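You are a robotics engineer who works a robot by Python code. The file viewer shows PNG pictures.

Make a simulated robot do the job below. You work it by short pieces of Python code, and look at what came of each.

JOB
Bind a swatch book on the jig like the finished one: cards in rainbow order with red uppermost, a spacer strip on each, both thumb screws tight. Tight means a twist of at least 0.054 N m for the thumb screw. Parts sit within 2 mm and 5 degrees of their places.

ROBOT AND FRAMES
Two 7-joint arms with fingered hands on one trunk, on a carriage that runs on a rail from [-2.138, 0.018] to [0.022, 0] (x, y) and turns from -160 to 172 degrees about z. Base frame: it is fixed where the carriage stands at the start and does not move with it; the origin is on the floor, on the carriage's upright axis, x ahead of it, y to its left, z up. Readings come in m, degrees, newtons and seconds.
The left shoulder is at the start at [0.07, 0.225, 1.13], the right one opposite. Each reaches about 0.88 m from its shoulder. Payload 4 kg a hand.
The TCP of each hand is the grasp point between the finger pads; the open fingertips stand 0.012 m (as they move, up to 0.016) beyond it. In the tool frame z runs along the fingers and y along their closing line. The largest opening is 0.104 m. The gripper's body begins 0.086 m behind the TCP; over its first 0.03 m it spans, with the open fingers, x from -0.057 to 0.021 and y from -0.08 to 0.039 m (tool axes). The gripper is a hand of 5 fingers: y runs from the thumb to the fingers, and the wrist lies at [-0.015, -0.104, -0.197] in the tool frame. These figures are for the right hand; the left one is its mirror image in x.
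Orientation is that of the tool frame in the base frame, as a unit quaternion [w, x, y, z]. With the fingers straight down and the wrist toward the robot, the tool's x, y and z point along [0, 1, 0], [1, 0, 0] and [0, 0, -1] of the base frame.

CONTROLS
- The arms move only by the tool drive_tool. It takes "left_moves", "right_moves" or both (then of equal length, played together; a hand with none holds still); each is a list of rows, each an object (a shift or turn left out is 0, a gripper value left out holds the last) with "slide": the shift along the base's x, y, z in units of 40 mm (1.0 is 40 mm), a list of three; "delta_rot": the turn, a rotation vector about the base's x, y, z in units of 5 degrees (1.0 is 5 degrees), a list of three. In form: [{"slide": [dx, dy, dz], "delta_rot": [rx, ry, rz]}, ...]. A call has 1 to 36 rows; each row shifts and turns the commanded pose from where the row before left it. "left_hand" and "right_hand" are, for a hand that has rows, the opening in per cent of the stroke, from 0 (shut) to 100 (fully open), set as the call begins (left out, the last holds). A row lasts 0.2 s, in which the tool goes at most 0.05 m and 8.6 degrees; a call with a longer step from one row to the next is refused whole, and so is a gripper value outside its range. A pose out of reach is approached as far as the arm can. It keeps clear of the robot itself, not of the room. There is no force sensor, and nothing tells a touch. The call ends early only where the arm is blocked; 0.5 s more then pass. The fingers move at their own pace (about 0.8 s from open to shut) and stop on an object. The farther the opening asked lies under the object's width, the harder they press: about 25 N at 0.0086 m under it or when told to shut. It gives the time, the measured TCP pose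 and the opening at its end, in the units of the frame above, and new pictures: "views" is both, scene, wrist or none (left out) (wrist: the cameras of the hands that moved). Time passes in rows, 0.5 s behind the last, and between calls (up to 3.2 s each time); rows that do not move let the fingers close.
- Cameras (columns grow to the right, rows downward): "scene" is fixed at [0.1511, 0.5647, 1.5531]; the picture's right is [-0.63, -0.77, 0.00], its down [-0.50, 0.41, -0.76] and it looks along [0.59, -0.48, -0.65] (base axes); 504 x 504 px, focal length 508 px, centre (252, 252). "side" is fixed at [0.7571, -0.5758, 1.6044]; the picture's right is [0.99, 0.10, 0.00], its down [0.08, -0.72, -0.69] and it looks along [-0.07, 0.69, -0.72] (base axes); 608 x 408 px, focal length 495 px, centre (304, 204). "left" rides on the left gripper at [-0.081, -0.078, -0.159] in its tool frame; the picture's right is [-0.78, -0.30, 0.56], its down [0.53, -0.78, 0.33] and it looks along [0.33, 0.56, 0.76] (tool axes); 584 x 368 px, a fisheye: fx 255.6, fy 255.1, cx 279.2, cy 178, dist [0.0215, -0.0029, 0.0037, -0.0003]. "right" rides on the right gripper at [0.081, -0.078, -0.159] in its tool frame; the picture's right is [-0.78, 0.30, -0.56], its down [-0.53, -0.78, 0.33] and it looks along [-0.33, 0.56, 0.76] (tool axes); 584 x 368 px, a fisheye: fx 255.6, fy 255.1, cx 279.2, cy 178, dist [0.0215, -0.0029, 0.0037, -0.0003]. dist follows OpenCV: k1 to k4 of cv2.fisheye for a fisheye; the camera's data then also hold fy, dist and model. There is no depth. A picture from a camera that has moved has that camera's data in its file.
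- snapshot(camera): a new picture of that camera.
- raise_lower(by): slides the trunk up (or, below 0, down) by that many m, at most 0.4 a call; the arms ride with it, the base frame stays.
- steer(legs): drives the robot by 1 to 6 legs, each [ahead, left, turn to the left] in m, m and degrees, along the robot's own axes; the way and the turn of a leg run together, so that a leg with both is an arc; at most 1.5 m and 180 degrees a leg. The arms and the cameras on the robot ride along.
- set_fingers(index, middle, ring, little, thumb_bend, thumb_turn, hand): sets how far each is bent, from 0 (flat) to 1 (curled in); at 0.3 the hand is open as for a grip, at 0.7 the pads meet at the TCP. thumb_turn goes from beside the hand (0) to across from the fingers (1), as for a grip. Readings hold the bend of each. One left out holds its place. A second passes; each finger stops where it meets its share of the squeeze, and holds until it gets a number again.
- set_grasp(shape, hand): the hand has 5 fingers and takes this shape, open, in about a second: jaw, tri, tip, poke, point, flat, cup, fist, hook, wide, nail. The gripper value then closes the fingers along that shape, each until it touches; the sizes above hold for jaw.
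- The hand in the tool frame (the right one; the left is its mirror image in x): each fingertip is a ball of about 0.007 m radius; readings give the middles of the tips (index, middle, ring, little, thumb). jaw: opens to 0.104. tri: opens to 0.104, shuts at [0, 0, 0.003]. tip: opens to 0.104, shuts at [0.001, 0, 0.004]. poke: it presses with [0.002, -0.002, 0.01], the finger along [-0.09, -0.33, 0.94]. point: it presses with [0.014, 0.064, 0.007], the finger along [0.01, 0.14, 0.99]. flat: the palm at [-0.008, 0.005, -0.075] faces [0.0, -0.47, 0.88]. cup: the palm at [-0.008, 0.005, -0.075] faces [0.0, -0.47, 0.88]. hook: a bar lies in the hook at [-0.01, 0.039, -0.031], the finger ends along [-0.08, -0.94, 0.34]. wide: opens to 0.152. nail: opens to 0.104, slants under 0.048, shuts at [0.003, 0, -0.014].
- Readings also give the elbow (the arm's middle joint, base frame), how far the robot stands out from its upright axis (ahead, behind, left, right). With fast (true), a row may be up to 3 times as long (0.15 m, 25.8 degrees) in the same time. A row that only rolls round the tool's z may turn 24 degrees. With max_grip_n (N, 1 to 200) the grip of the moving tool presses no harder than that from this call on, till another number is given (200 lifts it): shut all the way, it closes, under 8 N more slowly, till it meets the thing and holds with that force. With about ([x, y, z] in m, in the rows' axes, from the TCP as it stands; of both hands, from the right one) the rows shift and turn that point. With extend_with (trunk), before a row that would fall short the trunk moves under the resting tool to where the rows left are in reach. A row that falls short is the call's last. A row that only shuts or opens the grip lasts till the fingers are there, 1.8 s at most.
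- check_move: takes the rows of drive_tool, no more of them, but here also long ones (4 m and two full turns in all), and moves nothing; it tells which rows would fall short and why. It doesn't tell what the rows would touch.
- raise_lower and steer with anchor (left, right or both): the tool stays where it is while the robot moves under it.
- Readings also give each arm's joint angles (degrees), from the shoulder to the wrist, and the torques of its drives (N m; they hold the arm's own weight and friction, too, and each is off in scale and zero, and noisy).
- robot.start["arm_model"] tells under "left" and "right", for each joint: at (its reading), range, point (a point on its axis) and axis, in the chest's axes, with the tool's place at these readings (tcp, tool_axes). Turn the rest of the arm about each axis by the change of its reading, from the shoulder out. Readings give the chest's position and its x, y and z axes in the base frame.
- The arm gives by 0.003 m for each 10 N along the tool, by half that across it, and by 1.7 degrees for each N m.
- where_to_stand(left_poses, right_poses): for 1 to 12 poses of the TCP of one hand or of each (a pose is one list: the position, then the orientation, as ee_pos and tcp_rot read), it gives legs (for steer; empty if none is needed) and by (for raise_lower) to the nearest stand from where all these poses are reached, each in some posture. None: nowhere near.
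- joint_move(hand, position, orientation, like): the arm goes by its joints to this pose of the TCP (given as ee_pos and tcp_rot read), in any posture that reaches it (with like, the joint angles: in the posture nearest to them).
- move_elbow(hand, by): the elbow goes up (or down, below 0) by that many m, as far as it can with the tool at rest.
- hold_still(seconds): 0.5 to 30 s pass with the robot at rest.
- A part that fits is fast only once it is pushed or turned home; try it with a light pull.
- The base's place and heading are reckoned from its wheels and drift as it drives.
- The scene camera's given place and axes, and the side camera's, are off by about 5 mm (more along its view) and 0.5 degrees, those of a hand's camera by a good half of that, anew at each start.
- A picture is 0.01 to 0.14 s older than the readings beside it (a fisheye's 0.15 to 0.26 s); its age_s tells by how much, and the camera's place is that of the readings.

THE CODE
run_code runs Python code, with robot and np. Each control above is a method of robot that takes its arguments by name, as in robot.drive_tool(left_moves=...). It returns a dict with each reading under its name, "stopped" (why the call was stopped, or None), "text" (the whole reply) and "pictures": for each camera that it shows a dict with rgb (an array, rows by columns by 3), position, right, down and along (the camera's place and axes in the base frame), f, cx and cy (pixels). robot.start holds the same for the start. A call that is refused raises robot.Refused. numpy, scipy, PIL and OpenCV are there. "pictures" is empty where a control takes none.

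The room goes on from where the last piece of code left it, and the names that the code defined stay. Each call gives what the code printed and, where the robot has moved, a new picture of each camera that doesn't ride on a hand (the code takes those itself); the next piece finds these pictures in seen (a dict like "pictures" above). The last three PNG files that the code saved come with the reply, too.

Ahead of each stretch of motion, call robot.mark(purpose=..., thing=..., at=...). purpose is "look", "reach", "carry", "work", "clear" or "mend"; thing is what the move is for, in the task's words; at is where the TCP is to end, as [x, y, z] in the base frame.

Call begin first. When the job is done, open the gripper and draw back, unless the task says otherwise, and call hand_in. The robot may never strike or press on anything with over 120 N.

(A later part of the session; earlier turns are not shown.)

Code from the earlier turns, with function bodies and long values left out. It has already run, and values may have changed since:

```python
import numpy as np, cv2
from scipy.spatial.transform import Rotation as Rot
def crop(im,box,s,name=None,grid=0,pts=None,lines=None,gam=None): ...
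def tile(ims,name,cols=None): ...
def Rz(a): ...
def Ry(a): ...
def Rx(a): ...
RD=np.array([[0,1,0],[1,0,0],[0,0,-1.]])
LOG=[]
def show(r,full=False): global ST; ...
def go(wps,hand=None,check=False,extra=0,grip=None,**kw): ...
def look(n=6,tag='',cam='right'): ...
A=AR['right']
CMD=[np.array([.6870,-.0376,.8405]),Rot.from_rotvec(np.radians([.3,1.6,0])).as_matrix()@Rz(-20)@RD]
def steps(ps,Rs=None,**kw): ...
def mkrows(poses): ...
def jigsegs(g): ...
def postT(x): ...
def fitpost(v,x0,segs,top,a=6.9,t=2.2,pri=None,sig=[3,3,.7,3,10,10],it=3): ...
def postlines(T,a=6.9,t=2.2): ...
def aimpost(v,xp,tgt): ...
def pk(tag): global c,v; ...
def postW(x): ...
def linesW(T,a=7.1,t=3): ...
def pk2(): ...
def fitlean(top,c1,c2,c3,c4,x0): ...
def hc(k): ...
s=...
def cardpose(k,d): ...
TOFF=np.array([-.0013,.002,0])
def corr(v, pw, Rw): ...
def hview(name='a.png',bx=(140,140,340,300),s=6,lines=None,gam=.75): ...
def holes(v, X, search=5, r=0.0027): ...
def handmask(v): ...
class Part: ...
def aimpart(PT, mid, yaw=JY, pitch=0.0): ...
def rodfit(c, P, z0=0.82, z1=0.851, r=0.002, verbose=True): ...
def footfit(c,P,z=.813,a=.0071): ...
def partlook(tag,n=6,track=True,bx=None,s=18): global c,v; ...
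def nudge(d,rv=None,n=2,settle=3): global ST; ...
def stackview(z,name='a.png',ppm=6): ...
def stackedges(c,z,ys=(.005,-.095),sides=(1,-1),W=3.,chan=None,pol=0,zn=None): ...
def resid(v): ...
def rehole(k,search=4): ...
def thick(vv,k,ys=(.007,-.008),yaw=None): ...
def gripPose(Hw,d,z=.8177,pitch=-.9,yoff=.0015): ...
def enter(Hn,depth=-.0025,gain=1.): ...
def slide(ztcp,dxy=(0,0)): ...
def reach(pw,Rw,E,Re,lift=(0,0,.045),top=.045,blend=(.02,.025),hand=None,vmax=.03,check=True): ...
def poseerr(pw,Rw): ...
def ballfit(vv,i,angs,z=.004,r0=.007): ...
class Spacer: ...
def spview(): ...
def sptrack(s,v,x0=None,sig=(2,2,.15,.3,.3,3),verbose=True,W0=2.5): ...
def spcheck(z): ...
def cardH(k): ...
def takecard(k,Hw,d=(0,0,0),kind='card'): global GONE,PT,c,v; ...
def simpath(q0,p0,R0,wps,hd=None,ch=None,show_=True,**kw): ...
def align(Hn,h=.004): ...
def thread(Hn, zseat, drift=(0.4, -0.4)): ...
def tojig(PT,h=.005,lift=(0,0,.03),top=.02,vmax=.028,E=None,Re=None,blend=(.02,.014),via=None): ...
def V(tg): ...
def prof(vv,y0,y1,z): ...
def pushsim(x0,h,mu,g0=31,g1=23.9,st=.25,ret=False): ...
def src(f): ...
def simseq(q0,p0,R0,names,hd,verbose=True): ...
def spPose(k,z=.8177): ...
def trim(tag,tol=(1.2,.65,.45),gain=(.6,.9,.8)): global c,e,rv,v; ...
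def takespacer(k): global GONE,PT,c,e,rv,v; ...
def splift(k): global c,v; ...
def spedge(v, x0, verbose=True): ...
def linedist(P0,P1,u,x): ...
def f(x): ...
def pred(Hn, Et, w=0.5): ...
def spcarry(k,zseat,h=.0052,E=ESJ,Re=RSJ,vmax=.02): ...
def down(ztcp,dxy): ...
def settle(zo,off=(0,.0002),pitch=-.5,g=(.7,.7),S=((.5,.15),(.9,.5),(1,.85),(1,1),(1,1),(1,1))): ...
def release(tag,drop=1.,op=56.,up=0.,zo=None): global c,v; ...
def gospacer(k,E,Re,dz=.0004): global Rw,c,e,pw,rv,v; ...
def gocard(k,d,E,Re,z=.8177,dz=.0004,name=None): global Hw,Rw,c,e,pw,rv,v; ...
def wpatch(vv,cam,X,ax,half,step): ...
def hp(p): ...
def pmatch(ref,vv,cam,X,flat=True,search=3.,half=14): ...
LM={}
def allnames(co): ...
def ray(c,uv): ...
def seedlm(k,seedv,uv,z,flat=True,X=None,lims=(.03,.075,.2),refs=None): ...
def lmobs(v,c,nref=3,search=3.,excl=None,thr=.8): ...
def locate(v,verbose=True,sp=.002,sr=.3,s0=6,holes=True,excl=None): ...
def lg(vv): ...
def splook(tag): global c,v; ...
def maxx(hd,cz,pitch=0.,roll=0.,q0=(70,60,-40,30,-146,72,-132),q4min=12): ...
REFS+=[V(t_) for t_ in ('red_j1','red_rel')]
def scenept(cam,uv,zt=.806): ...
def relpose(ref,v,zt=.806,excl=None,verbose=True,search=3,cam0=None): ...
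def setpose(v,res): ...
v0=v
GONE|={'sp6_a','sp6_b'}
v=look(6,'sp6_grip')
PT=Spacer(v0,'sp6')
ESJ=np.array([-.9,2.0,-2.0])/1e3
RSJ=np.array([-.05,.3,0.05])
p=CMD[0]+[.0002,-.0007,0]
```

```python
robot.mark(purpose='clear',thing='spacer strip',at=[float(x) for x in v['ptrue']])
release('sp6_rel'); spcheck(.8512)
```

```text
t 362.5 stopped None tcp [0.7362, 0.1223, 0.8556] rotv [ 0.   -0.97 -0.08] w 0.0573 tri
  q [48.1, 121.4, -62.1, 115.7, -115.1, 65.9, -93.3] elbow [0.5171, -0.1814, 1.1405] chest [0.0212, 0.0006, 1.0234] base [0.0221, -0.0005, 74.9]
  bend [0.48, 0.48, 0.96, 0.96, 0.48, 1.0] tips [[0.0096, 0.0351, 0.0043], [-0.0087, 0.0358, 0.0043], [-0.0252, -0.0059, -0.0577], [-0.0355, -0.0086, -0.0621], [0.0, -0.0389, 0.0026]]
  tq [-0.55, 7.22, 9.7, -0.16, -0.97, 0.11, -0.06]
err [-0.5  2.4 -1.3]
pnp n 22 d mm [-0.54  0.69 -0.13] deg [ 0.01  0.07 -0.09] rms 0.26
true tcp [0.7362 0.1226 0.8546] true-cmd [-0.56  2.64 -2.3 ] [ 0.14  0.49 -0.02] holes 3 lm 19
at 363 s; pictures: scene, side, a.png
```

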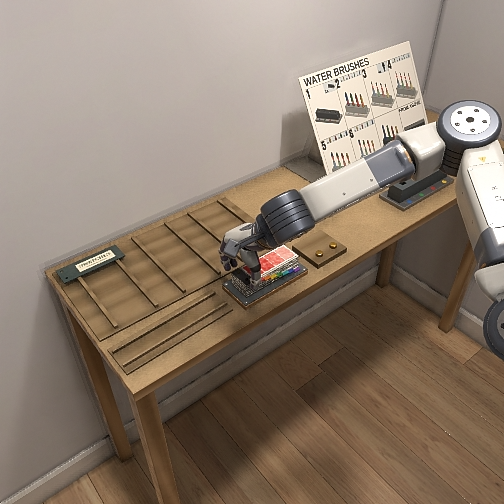

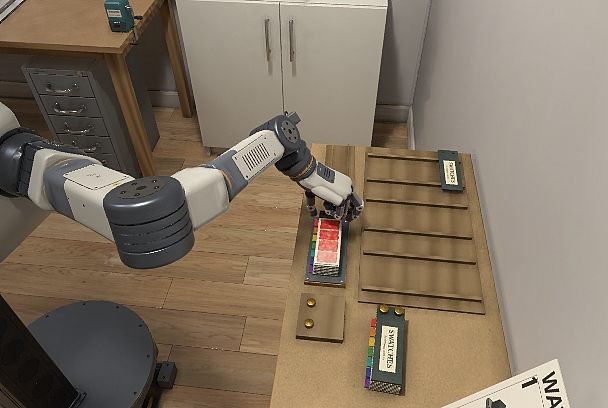

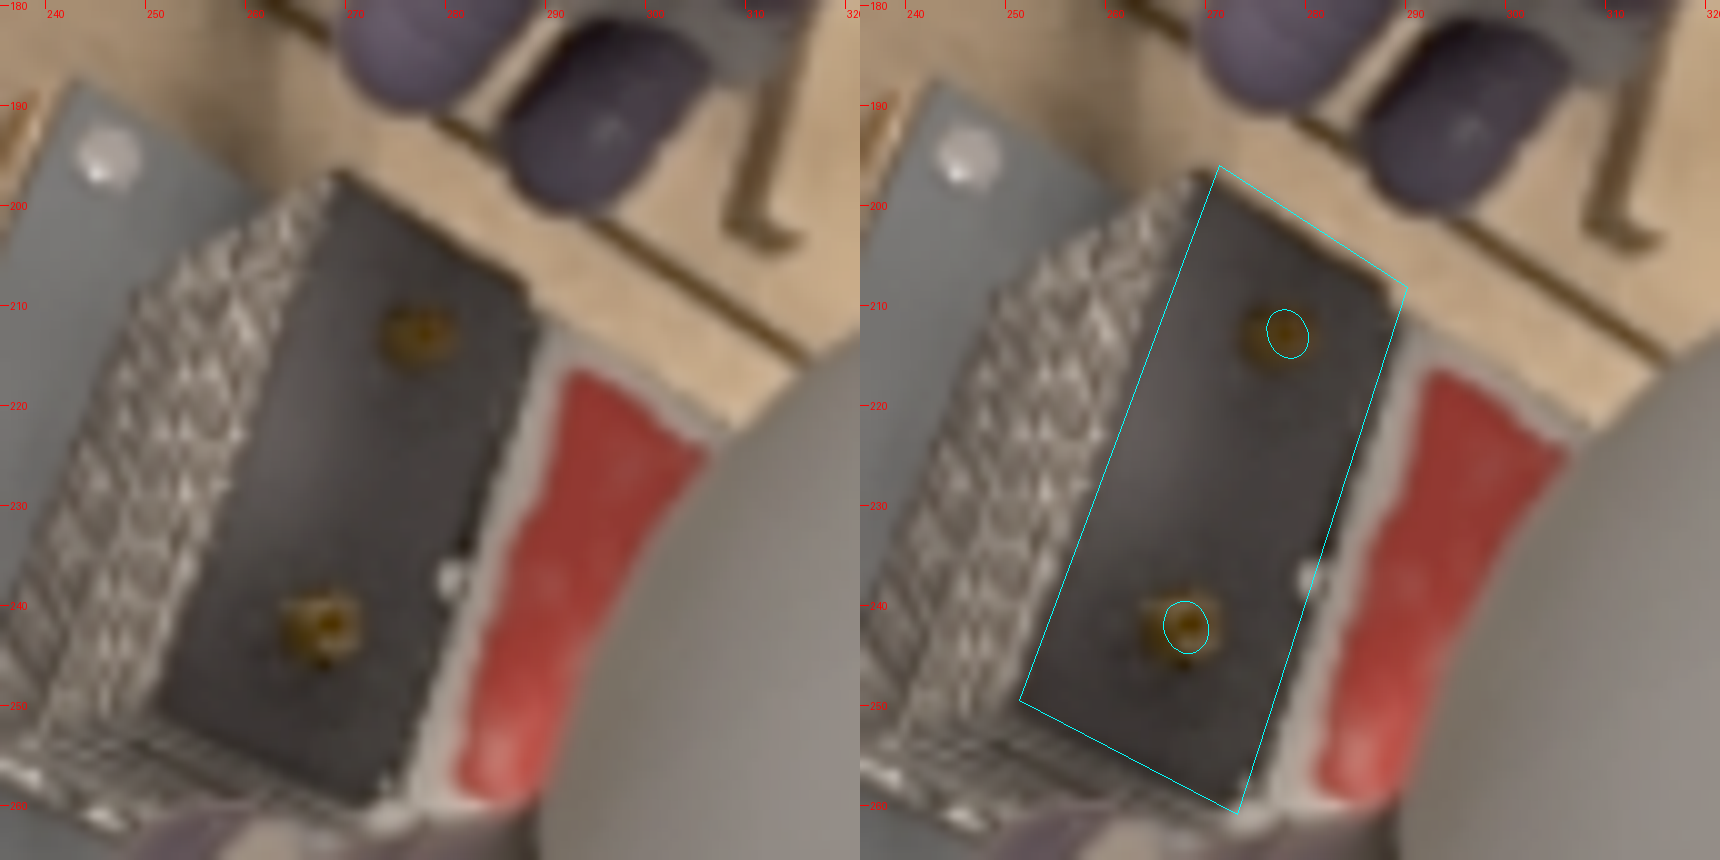

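```python
seen_=set()
for l in LOG:
    key=(l['right_shape'],tuple(np.round(np.array(l['right_bend'])[[0,4,5]]*10)))
    if key not in seen_: seen_.add(key); print(l['right_shape'],l['right_bend'],np.round(np.array(l['right_fingertips'])[[0,1,4]]*1e3).tolist(),l['right_width'])
print(robot.start['arm_model']['right'].keys() if isinstance(robot.start['arm_model']['right'],dict) else type(robot.start['arm_model']['right']))
print([k for k in robot.start.keys()])
```

```text
jaw [0.3, 0.3, 0.3, 0.3, 0.3, 0.97] [[6.0, 58.0, 3.0], [-11.0, 60.0, 4.0], [-0.0, -59.0, 3.0]] 0.1035
tip [0.31, 0.9, 0.92, 0.92, 0.3, 0.97] [[-0.0, 58.0, 2.0], [-9.0, -3.0, -43.0], [-0.0, -59.0, 3.0]] 0.0977
tip [0.59, 0.93, 0.95, 0.96, 0.6, 1.0] [[-0.0, 20.0, 4.0], [-8.0, -5.0, -47.0], [-0.0, -21.0, 3.0]] 0.0244
tip [0.71, 0.95, 0.97, 0.98, 0.68, 1.0] [[3.0, 1.0, 3.0], [-9.0, -3.0, -50.0], [-0.0, -8.0, 1.0]] 0.0004
nail [0.31, 0.93, 0.95, 0.96, 0.34, 0.98] [[0.0, 57.0, 4.0], [-9.0, -2.0, -47.0], [1.0, -59.0, 2.0]] 0.0959
nail [0.74, 0.94, 0.96, 0.97, 0.5, 1.0] [[2.0, 14.0, -14.0], [-9.0, -4.0, -48.0], [2.0, -16.0, -16.0]] 0.0147
nail [0.75, 0.93, 0.95, 0.96, 0.5, 1.0] [[4.0, 9.0, -13.0], [-9.0, -4.0, -46.0], [3.0, -10.0, -16.0]] 0.0033
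tri [0.33, 0.35, 0.95, 0.96, 0.34, 0.97] [[8.0, 53.0, 5.0], [-8.0, 53.0, 4.0], [1.0, -58.0, 3.0]] 0.095
tri [0.46, 0.47, 0.95, 0.96, 0.47, 1.0] [[9.0, 38.0, 4.0], [-9.0, 37.0, 4.0], [0.0, -38.0, 3.0]] 0.0612
tri [0.54, 0.54, 1.0, 1.0, 0.55, 1.0] [[8.0, 28.0, 4.0], [-9.0, 28.0, 4.0], [-1.0, -30.0, 3.0]] 0.0429
tri [0.55, 0.55, 0.95, 0.96, 0.54, 1.0] [[7.0, 25.0, 4.0], [-9.0, 27.0, 4.0], [0.0, -27.0, 2.0]] 0.0396
tri [0.56, 0.56, 0.99, 0.99, 0.56, 1.0] [[9.0, 25.0, 4.0], [-9.0, 25.0, 4.0], [0.0, -25.0, 3.0]] 0.0348
dict_keys(['at', 'range', 'point', 'axis', 'slides', 'tcp', 'tool_axes'])
['stopped', 'text', 'clock', 'left_ee_pos', 'left_tcp_rot', 'left_width', 'left_shape', 'left_bend', 'left_fingertips', 'left_joint angles', 'left_joint torques', 'left_elbow', 'right_ee_pos', 'right_tcp_rot', 'right_width', 'right_shape', 'right_bend', 'right_fingertips', 'right_joint angles', 'right_joint torques', 'right_elbow', 'trunk travel left (down, up)', 'robot x, y, heading', 'stands out', 'chest position', 'chest axes', 'pictures', 'arm_model']
at 363 s; pictures: none, as the robot has not moved
```

```python
REFS+=[V(t_) for t_ in ('sp6_j1','sp6_rel','teal_hover','teal_down','orange_down')]
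robot.mark(purpose='reach',thing='front cover',at=[0.982,0.329,0.805])
Rv=Rz(-.9)@Ry(-6)@RD; wps=[(CMD[0]+[0,0,.024],None),(np.array([.915,.32,.868]),Rv)]
o=simpath(ST['right_joint angles'],CMD[0],CMD[1],wps,vmax=.032,blend=(.012,))
r=go(wps,check=True,vmax=.032,blend=(.012,)); assert 'every row is in reach' in r['text']
r=go(wps,vmax=.032,blend=(.012,),hand=100.)
r=robot.set_fingers(index=.3,middle=.3,thumb_bend=.3,thumb_turn=.3,hand='right'); show(r)
v=look(6,'front_via'); c=locate(v); print(v['lm']); resid(v)
tile([crop(np.clip(v['f32'],0,255).astype(np.uint8),(0,0,584,368),3,grid=20,gam=.8)],'a.png')
```

```text
[0.737 0.12  0.868] [  48.  123.  -61.  116. -114.   67.  -95.] [ 0.51 -0.18  1.14] 0.0000
[0.747 0.132 0.88 ] [  48.  120.  -57.  113. -113.   69.  -97.] [ 0.52 -0.17  1.14] 0.0000
[0.769 0.156 0.879] [  46.  115.  -54.  107. -114.   71.  -98.] [ 0.54 -0.15  1.12] 0.0000
[0.79  0.179 0.877] [  44.  109.  -50.  101. -117.   73. -100.] [ 0.56 -0.13  1.1 ] 0.0000
[0.811 0.203 0.876] [  42.  103.  -45.   95. -120.   76. -103.] [ 0.57 -0.11  1.08] 0.0000
[0.832 0.227 0.874] [  42.   95.  -40.   88. -125.   79. -107.] [ 0.58 -0.08  1.05] 0.0000
[0.853 0.251 0.872] [  45.   87.  -36.   80. -132.   82. -113.] [ 0.59 -0.05  1.01] 0.0000
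[0.875 0.275 0.871] [  51.   79.  -34.   72. -140.   84. -119.] [ 0.59 -0.01  0.99] 0.0000
[0.896 0.299 0.869] [  58.   71.  -35.   62. -146.   82. -124.] [0.59 0.03 0.97] 0.0000
[0.91  0.314 0.868] [  63.   67.  -36.   55. -150.   80. -127.] [0.59 0.06 0.97] 0.0000
[0.915 0.32  0.868] [  65.   65.  -36.   52. -152.   79. -128.] [0.59 0.07 0.97] 0.0000
11 every row is in reach
right fingertips at the last pose, as now bent (base frame): [[0.95, 0.33, 0.867], [0.95, 0.312, 0.867], [0.902, 0.296, 0.923], [0.899, 0.285, 0.928], [0.877, 0.322, 0.86]]
t 365.7 stopped None tcp [0.9136, 0.322, 0.8666] rotv [ 0.   -6.   -0.81] w 0.0957 tri
  q [66.0, 65.3, -39.2, 51.7, -150.6, 78.9, -127.5] elbow [0.5897, 0.0685, 0.9768] chest [0.0208, -0.0003, 1.0236] base [0.0221, -0.0005, 74.9]
  bend [0.31, 0.3, 0.95, 0.96, 0.34, 0.97] tips [[0.009, 0.059, 0.0031], [-0.0079, 0.0588, 0.0045], [-0.0252, -0.0073, -0.0554], [-0.0355, -0.0086, -0.0621], [0.0, -0.0593, 0.001]]
  tq [13.14, 4.9, 7.07, 5.98, -0.89, -0.28, -0.1]
  rows 11 err mm [-1.4  2.  -1.4] deg [ 0.04 -0.    0.09]
t 367.0 stopped None tcp [0.9138, 0.322, 0.8668] rotv [ 0.   -6.   -0.81] w 0.1022 fingers
  q [66.1, 65.3, -39.2, 51.7, -150.6, 78.9, -127.5] elbow [0.5897, 0.0685, 0.9768] chest [0.0208, -0.0003, 1.0236] base [0.0221, -0.0005, 74.9]
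  bend [0.32, 0.3, 0.95, 0.96, 0.32, 0.93] tips [[0.0056, 0.0575, 0.0022], [-0.0108, 0.059, 0.0039], [-0.0252, -0.0073, -0.0554], [-0.0355, -0.0086, -0.0621], [0.008, -0.0602, 0.0014]]
  tq [12.79, 4.6, 6.95, 6.03, -0.78, -0.17, -0.03]
pnp n 5 d mm [ 0.39  1.88 -1.82] deg [ 0.04 -0.06 -0.04] rms 0.19
true tcp [0.9143 0.3226 0.8664] true-cmd [-0.65  2.57 -1.58] [ 0.21 -0.13  0.07] holes 2 lm 3
{'r1': [0.27, -0.29], 't1': [-0.31, 0.21], 'lab1': [-0.08, -0.01]}
{'front_a': [-0.1, 0.09], 'front_b': [0.16, -0.07]}
at 367 s; pictures: scene, side, a.png
```

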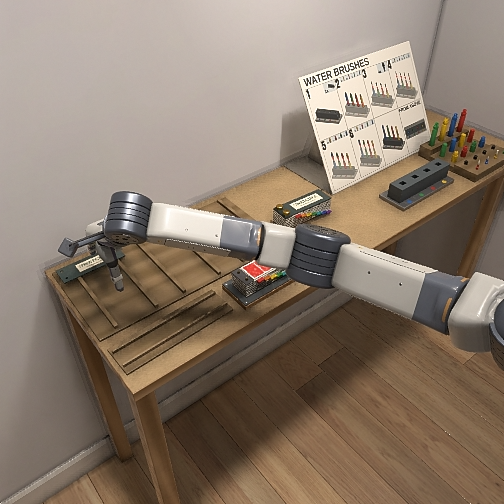

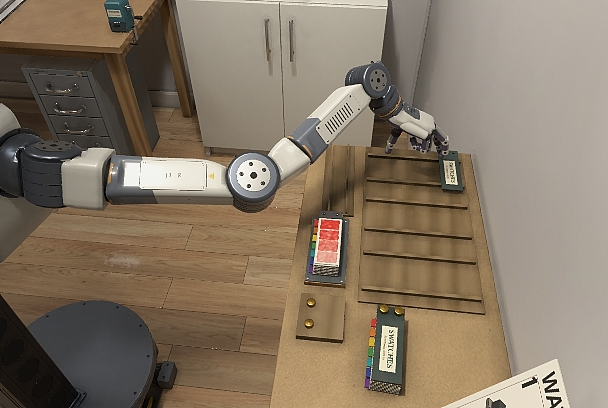

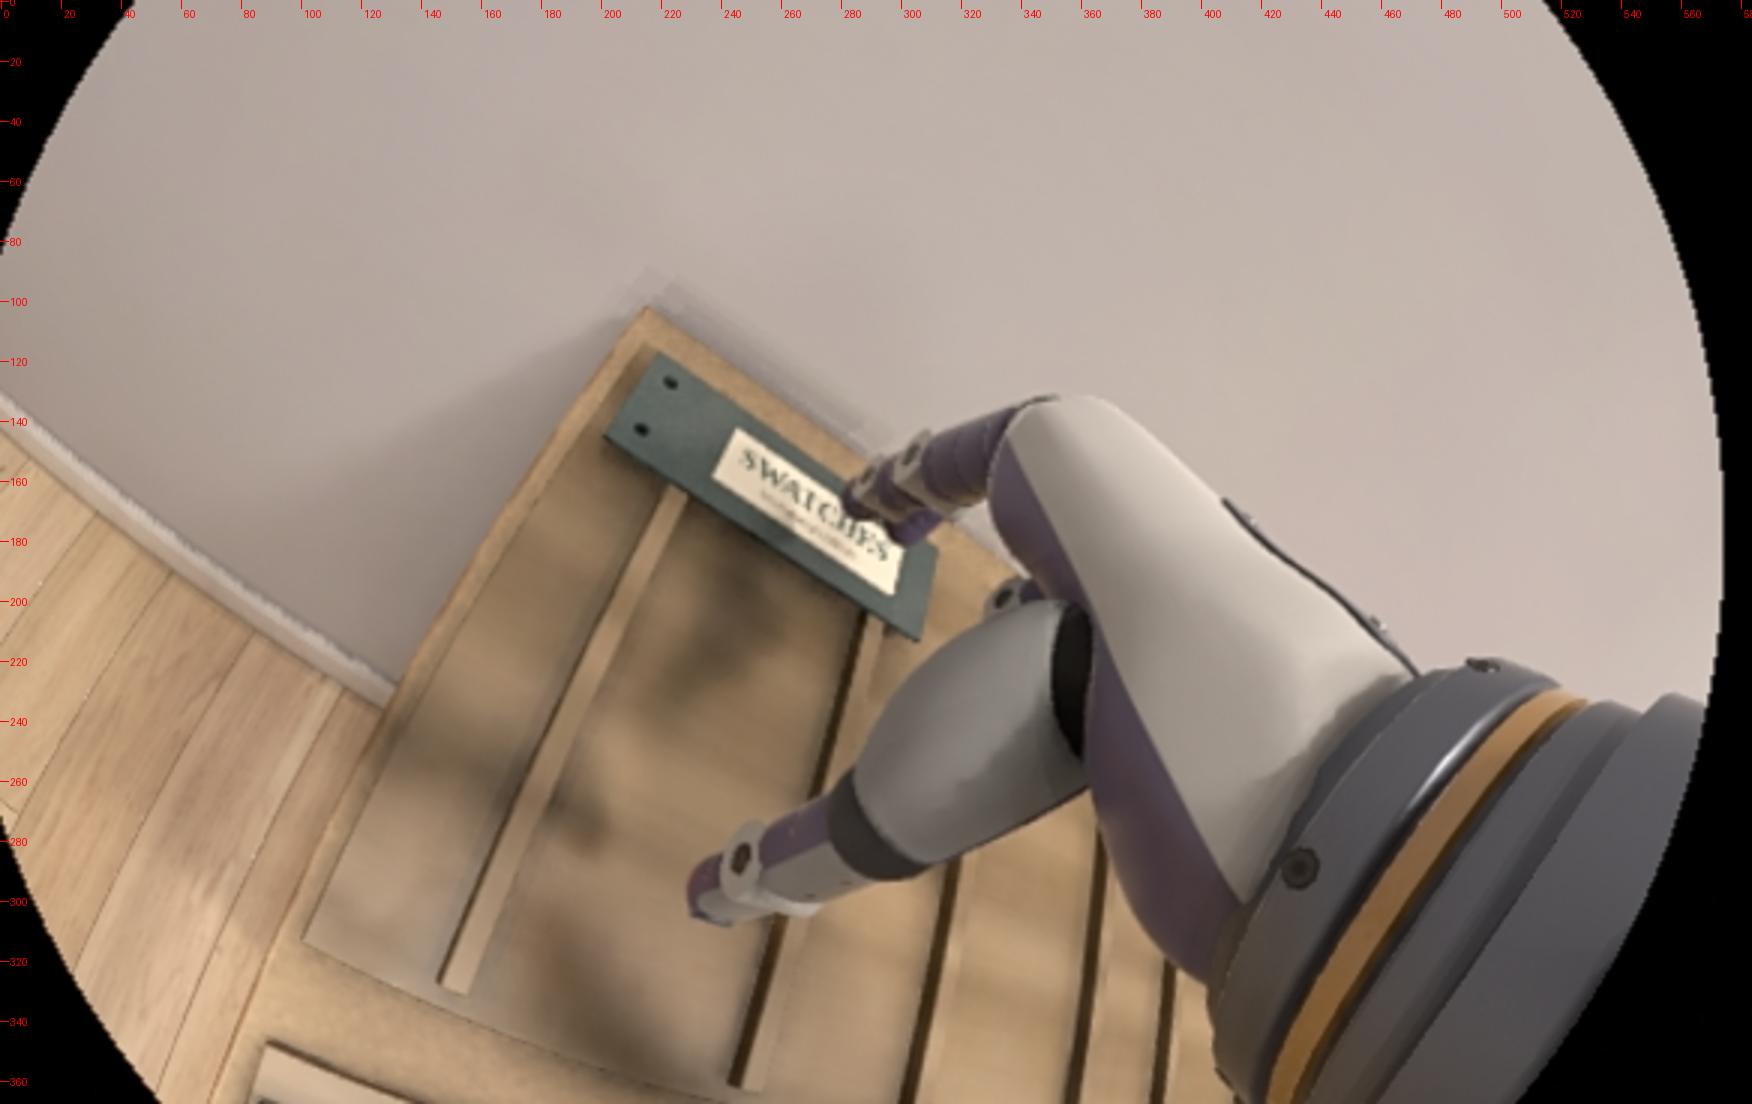

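```python
s=robot.snapshot(camera='right'); print(s['clock'],s.get('right_bend'),s.get('right_fingertips'),s.get('right_shape')); print(r['text'][-700:])
```

```text
Traceback (most recent call last):
  File "code270", line 1, in <module>
    s=robot.snapshot(camera='right'); print(s['clock'],s.get('right_bend'),s.get('right_fingertips'),s.get('right_shape')); print(r['text'][-700:])
                                            ~^^^^^^^^^
KeyError: 'clock'
at 367 s; pictures: none, as the robot has not moved
```

```python
print(s.keys()); print(s['text'][:600]); print('---'); print(r['text'])
v=look(4,'front_via2'); c=locate(v)
tile([crop(np.clip(v['f32'],0,255).astype(np.uint8),(0,0,584,368),3,grid=20,gam=.8)],'a.png')
ck=robot.check_move(right_moves=[{'slide':[0,0,0]}]); print(ck['text'])
```

```text
dict_keys(['stopped', 'text', 'taken', 'pictures'])
taken
---
clock: 367.0
left_ee_pos: [-0.2187, 0.4559, 0.9648]
left_tcp_rot: [0.0, 0.132, 0.991, 0.0]
left_width: 0.1036
left_shape: jaw
left_bend: [0.3, 0.3, 0.3, 0.3, 0.3, 0.97]
left_fingertips: [[-0.006, 0.0585, 0.0027], [0.0104, 0.0587, 0.004], [0.0284, 0.0596, 0.0004], [0.042, 0.057, -0.0185], [-0.0007, -0.0588, 0.0016]]
left_joint angles: [23.1, 74.5, 19.3, 136.2, 82.9, -104.1, 40.9]
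left_joint torques: [6.8, 9.17, 4.89, -1.69, -0.64, 0.58, -0.16]
left_elbow: [-0.4842, 0.261, 0.9536]
right_ee_pos: [0.9138, 0.322, 0.8668]
right_tcp_rot: [0.037, 0.711, 0.701, 0.037]
right_width: 0.1022
right_shape: fingers
right_bend: [0.32, 0.3, 0.95, 0.96, 0.32, 0.93]
right_fingertips: [[0.0056, 0.0575, 0.0022], [-0.0108, 0.059, 0.0039], [-0.0252, -0.0073, -0.0554], [-0.0355, -0.0086, -0.0621], [0.008, -0.0602, 0.0014]]
right_joint angles: [66.1, 65.3, -39.2, 51.7, -150.6, 78.9, -127.5]
right_joint torques: [12.79, 4.6, 6.95, 6.03, -0.78, -0.17, -0.03]
right_elbow: [0.5897, 0.0685, 0.9768]
trunk travel left (down, up): [-0.519, 0.421]
robot x, y, heading: [0.0221, -0.0005, 74.9]
stands out: [0.575, 0.728, 2.333, 0.853]
chest position: [0.0208, -0.0003, 1.0236]
chest axes: [[0.2625, 0.9649, 0.0], [-0.9649, 0.2625, 0.0], [0.0, 0.0, 1.0]]
pnp n 5 d mm [ 0.4   1.88 -1.81] deg [ 0.04 -0.05 -0.04] rms 0.19
true tcp [0.9143 0.3226 0.8664] true-cmd [-0.65  2.57 -1.58] [ 0.21 -0.13  0.07] holes 2 lm 3
every row is in reach
right fingertips at the last pose, as now bent (base frame): [[0.971, 0.326, 0.87], [0.973, 0.309, 0.869], [0.901, 0.296, 0.922], [0.899, 0.285, 0.928], [0.855, 0.33, 0.859]]
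at 367 s; pictures: scene, side, a.png
```

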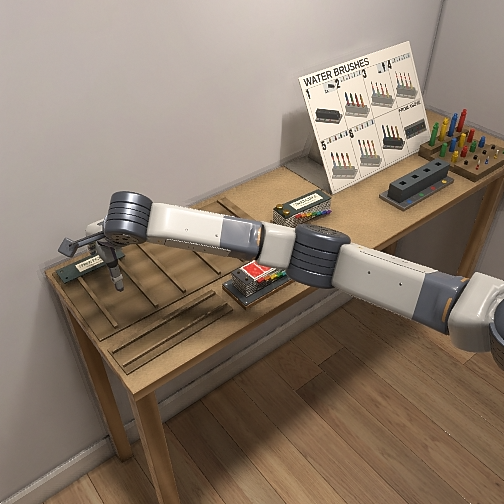

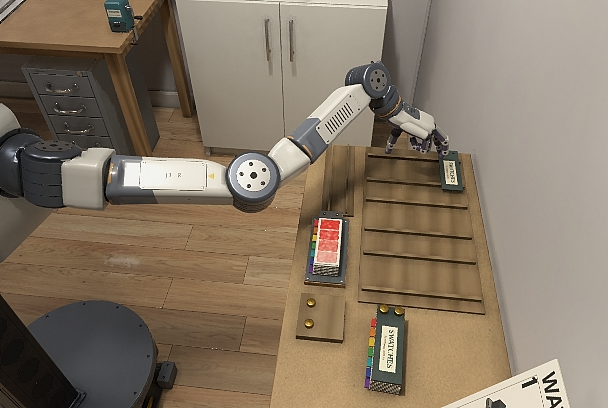

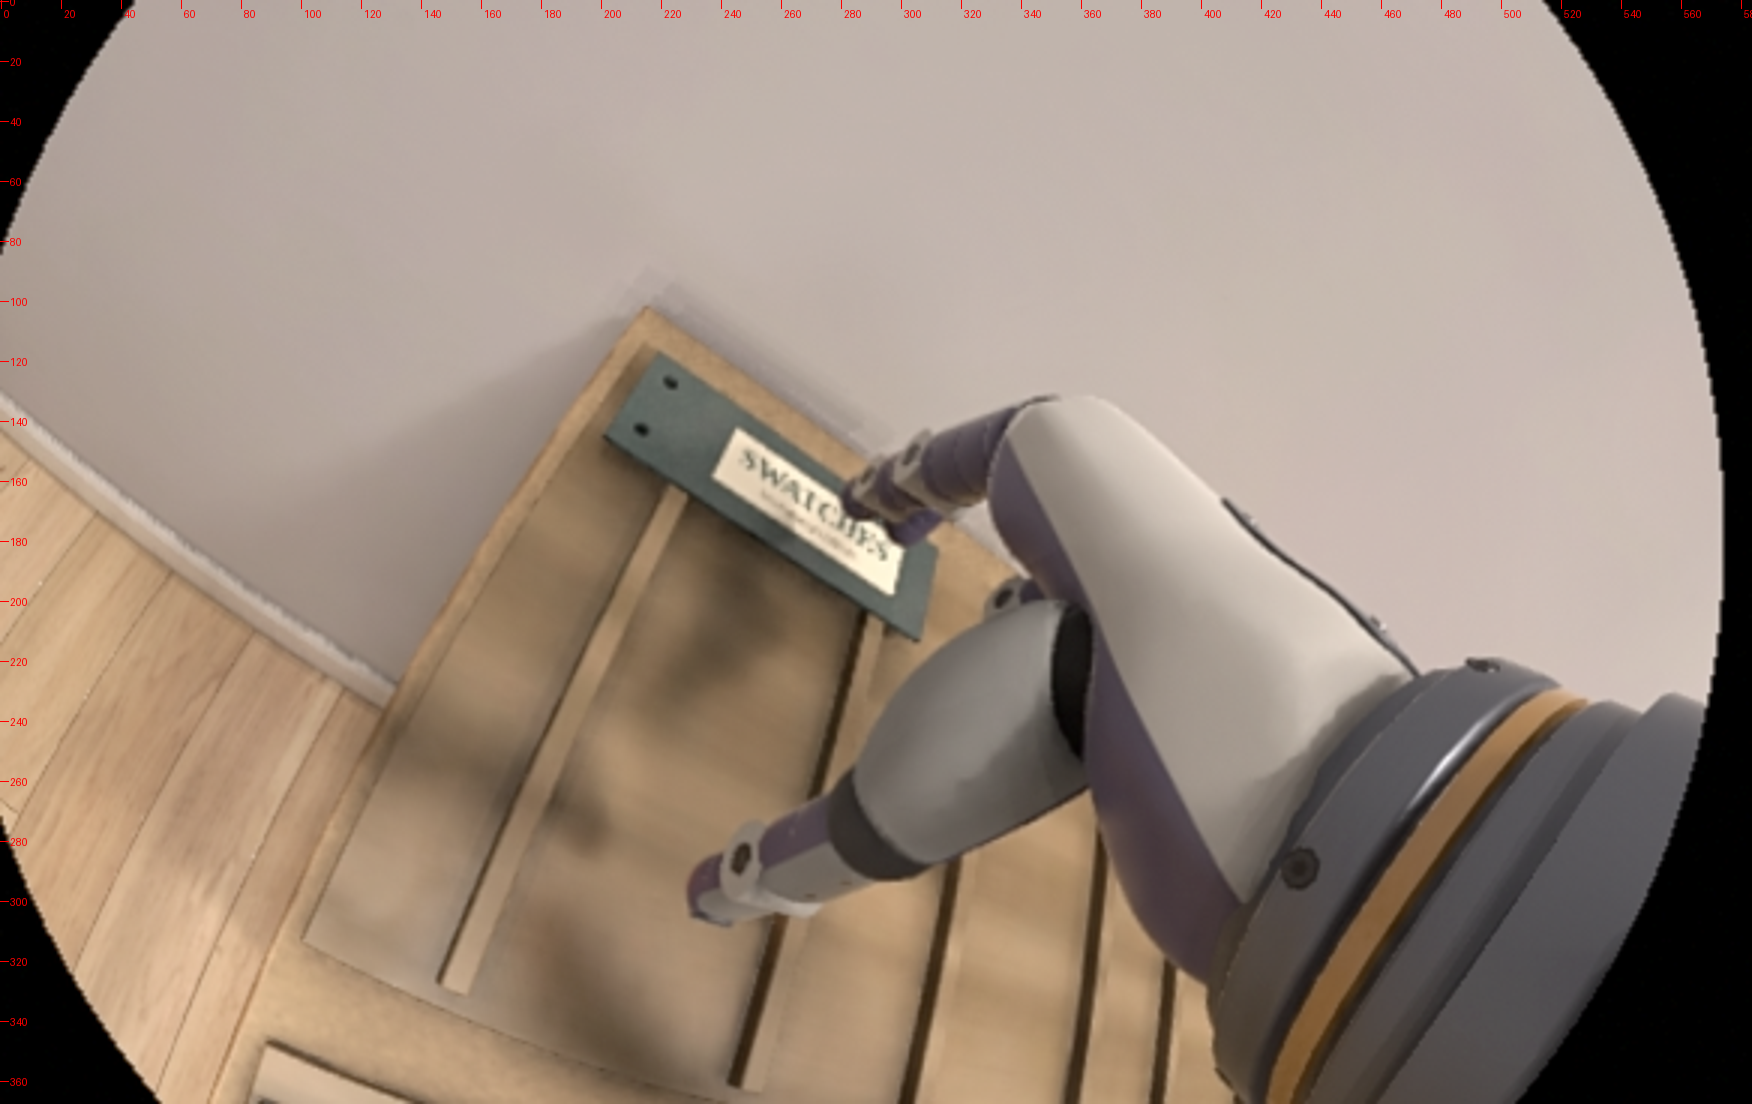

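```python
TIPC=np.array([-.0026,.0583,.003])+TOFF
Hw=cardH('front'); CG=Hw.mean(0)+Rz(-.9)@[0,-.06,0]; print(CG)
def tippose(x,z,pitch):
    R=Rz(-.9)@Ry(-pitch)@RD; return np.r_[(CG+Rz(-.9)@[x,0,0])[:2],z]-R@TIPC,R
E=np.array([-.6,2.4,-1.7])/1e3
for pit in (12,14,16):
    ph,Rh=tippose(.035,.853,pit); pl,_=tippose(.035,.8152,pit); pe,Re_=tippose(-.035,.8152,.9)
    wps=[(ph-E,Rh),(pl-E,Rh),(pe-E,Re_)]
    o=simpath(ST['right_joint angles'],CMD[0],CMD[1],wps,show_=False,vmax=.02,blend=(.002,.002)); Q=np.array([x[0] for x in o])
    print(pit,ph.round(3),pl.round(3),'margins',np.minimum(Q-A.rng[:,0],A.rng[:,1]-Q).min(0).round(0),'err %.4f'%max(x[2] for x in o)); r_=go(wps,check=True,vmax=.02,blend=(.002,.002))
```

```text
[1.00682824 0.32781927 0.81651535]
12 [0.982 0.332 0.843] [0.982 0.332 0.806] margins [ 89.  74. 103.  10.   3.  38.  36.] err 0.0000
12 every row is in reach
right fingertips at the last pose, as now bent (base frame): [[0.968, 0.337, 0.816], [0.97, 0.32, 0.815], [0.903, 0.307, 0.874], [0.902, 0.296, 0.88], [0.852, 0.341, 0.815]]
14 [0.983 0.332 0.841] [0.983 0.332 0.804] margins [ 94.  77. 104.  19.   3.  38.  40.] err 0.0000
12 every row is in reach
right fingertips at the last pose, as now bent (base frame): [[0.968, 0.337, 0.816], [0.97, 0.32, 0.815], [0.903, 0.307, 0.874], [0.902, 0.296, 0.88], [0.852, 0.341, 0.815]]
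16 [0.983 0.332 0.839] [0.983 0.332 0.801] margins [ 97.  79. 104.  24.   2.  38.  42.] err 0.0000
12 every row is in reach
right fingertips at the last pose, as now bent (base frame): [[0.968, 0.337, 0.816], [0.97, 0.32, 0.815], [0.903, 0.307, 0.874], [0.902, 0.296, 0.88], [0.851, 0.341, 0.815]]
at 367 s; pictures: scene, side
```

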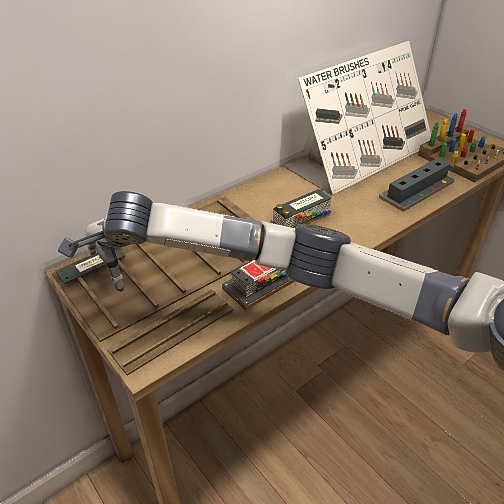

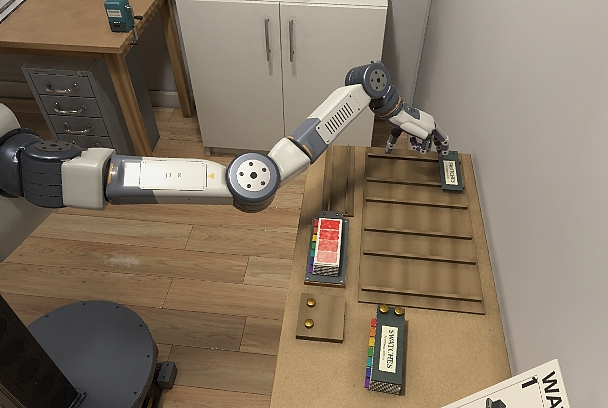

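```python
ph,Rh=tippose(.035,.853,14)
r=go([(ph-E,Rh)],vmax=.025,grip=30)
r=robot.set_fingers(thumb_bend=.3,thumb_turn=.3,hand='right'); show(r)
v=look(6,'front_hover'); c=locate(v); print(v['lm']); resid(v)
tile([crop(np.clip(v['f32'],0,255).astype(np.uint8),(0,0,584,368),3,grid=20,gam=.8)],'a.png')
```

```text
t 368.6 stopped None tcp [0.9834, 0.33, 0.8418] rotv [ -0.08 -13.89  -0.81] w 0.1153 fingers
  q [79.2, 56.0, -56.1, 22.2, -151.7, 55.8, -130.4] elbow [0.5732, 0.131, 0.997] chest [0.0209, -0.0004, 1.0254] base [0.0221, -0.0005, 74.9]
  bend [0.31, 0.3, 0.95, 0.96, 0.3, 0.56] tips [[0.0056, 0.0575, 0.0022], [-0.0108, 0.059, 0.0039], [-0.0252, -0.0073, -0.0554], [-0.0355, -0.0086, -0.0621], [0.0644, -0.0583, -0.0154]]
  tq [14.47, 2.54, 3.81, 6.42, -0.79, -0.31, -0.02]
  rows 5 err mm [ 0.1  0.3 -1.2] deg [0.02 0.11 0.09]
t 369.5 stopped None tcp [0.9833, 0.33, 0.8416] rotv [ -0.08 -13.89  -0.81] w 0.127 fingers
  q [79.2, 56.0, -56.1, 22.3, -151.7, 55.9, -130.3] elbow [0.5732, 0.131, 0.997] chest [0.0209, -0.0003, 1.0254] base [0.0221, -0.0005, 74.9]
  bend [0.31, 0.3, 0.95, 0.96, 0.3, 0.3] tips [[0.0056, 0.0575, 0.0022], [-0.0108, 0.059, 0.0039], [-0.0252, -0.0073, -0.0554], [-0.0355, -0.0086, -0.0621], [0.092, -0.047, -0.0416]]
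  tq [14.64, 2.27, 3.78, 6.15, -0.71, -0.31, 0.02]
pnp n 1 d mm [-0.36  0.93 -0.49] deg [0.06 0.05 0.05] rms 0.0
true tcp [0.9833 0.3322 0.8408] true-cmd [ 0.04  2.45 -2.2 ] [0.18 0.37 0.19] holes 1 lm 0
{}
{'front_b': [0.0, -0.0]}
at 370 s; pictures: scene, side, a.png
```

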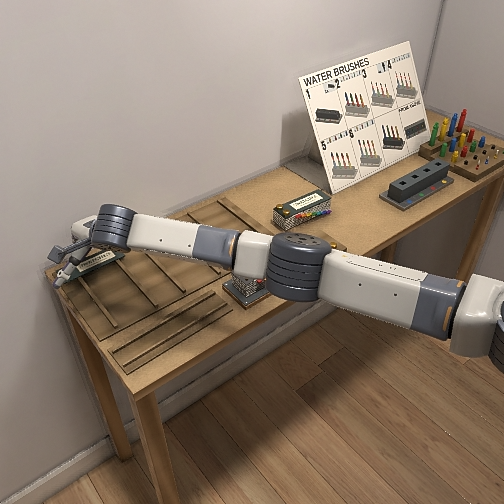

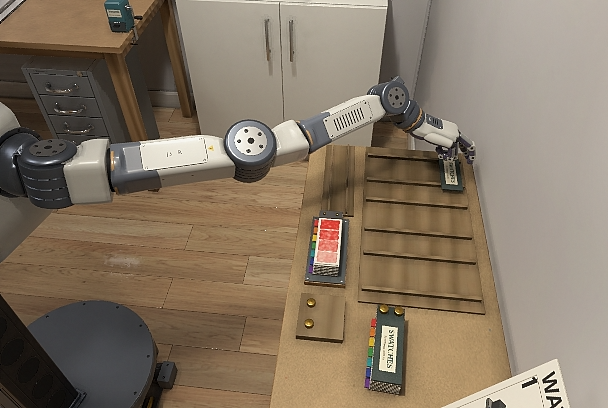

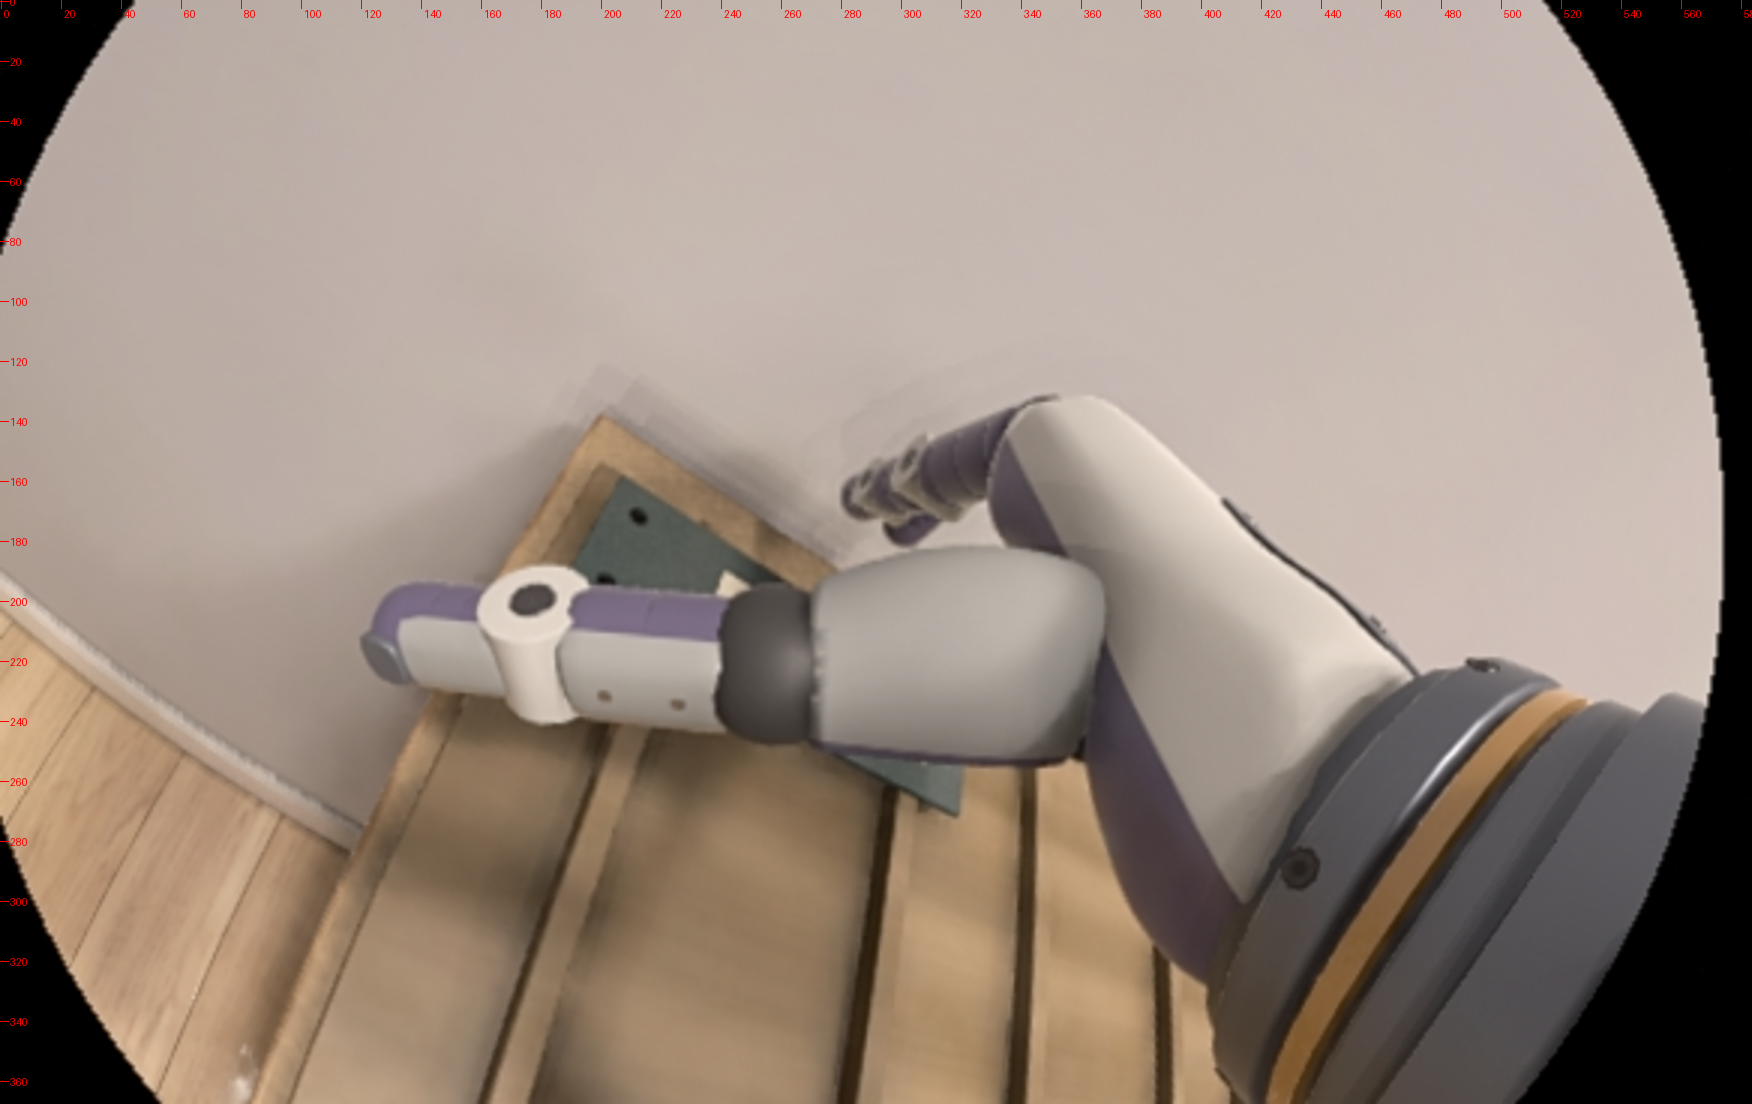

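```python
E=np.array([-.2,2.4,-2.0])/1e3; RE=Rot.from_rotvec(np.radians([.15,.25,.1])).as_matrix()
L=[(.035,z,14) for z in (.845,.832,.821,.8156)]+[(.035-.054*s,.8156,14-13.1*s) for s in (.08,.22,.42,.62,.8,.93,1,1,1)]
PP=[tippose(*l) for l in L]; ps=[p-E for p,R in PP]; Rs=[RE.T@R for p,R in PP]
ck=robot.check_move(right_moves=mkrows(list(zip(ps,Rs)))); print(ck['text']); assert 'every row is in reach' in ck['text']
robot.mark(purpose='work',thing='front cover',at=[float(x) for x in PP[-1][0]])
r=steps(ps,Rs); GONE|={'front_a','front_b'}; LM.pop('lab1'); LM.pop('lab2')
v=look(6,'front_drag'); c=locate(v); print(v['lm'])
tile([crop(np.clip(v['f32'],0,255).astype(np.uint8),(0,0,584,368),3,grid=20,gam=.8)],'a.png')
```

```text
every row is in reach
right fingertips at the last pose, as now bent (base frame): [[0.984, 0.337, 0.817], [0.986, 0.32, 0.816], [0.919, 0.307, 0.875], [0.917, 0.296, 0.881], [0.881, 0.425, 0.858]]
t 372.3 stopped None tcp [0.9257, 0.3316, 0.8183] rotv [-0.24 -1.05 -0.65] w 0.1273 fingers
  q [75.8, 60.4, -57.7, 33.8, -139.0, 69.2, -129.9] elbow [0.5797, 0.1061, 0.9925] chest [0.0215, 0.0001, 1.0287] base [0.0221, -0.0005, 74.9]
  bend [0.31, 0.3, 0.95, 0.96, 0.3, 0.31] tips [[0.0056, 0.0575, 0.0022], [-0.0108, 0.059, 0.0039], [-0.0252, -0.0073, -0.0554], [-0.0355, -0.0086, -0.0621], [0.093, -0.047, -0.042]]
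  tq [14.34, 2.66, 6.08, 4.82, -0.67, -0.24, -0.11]
err [-2.1  1.  -1.4]
true tcp [0.9278 0.3315 0.8192] true-cmd [ 0.06  0.94 -0.47] [-0.02  0.18  0.26] holes 0 lm 0
{}
at 372 s; pictures: scene, side, a.png
```

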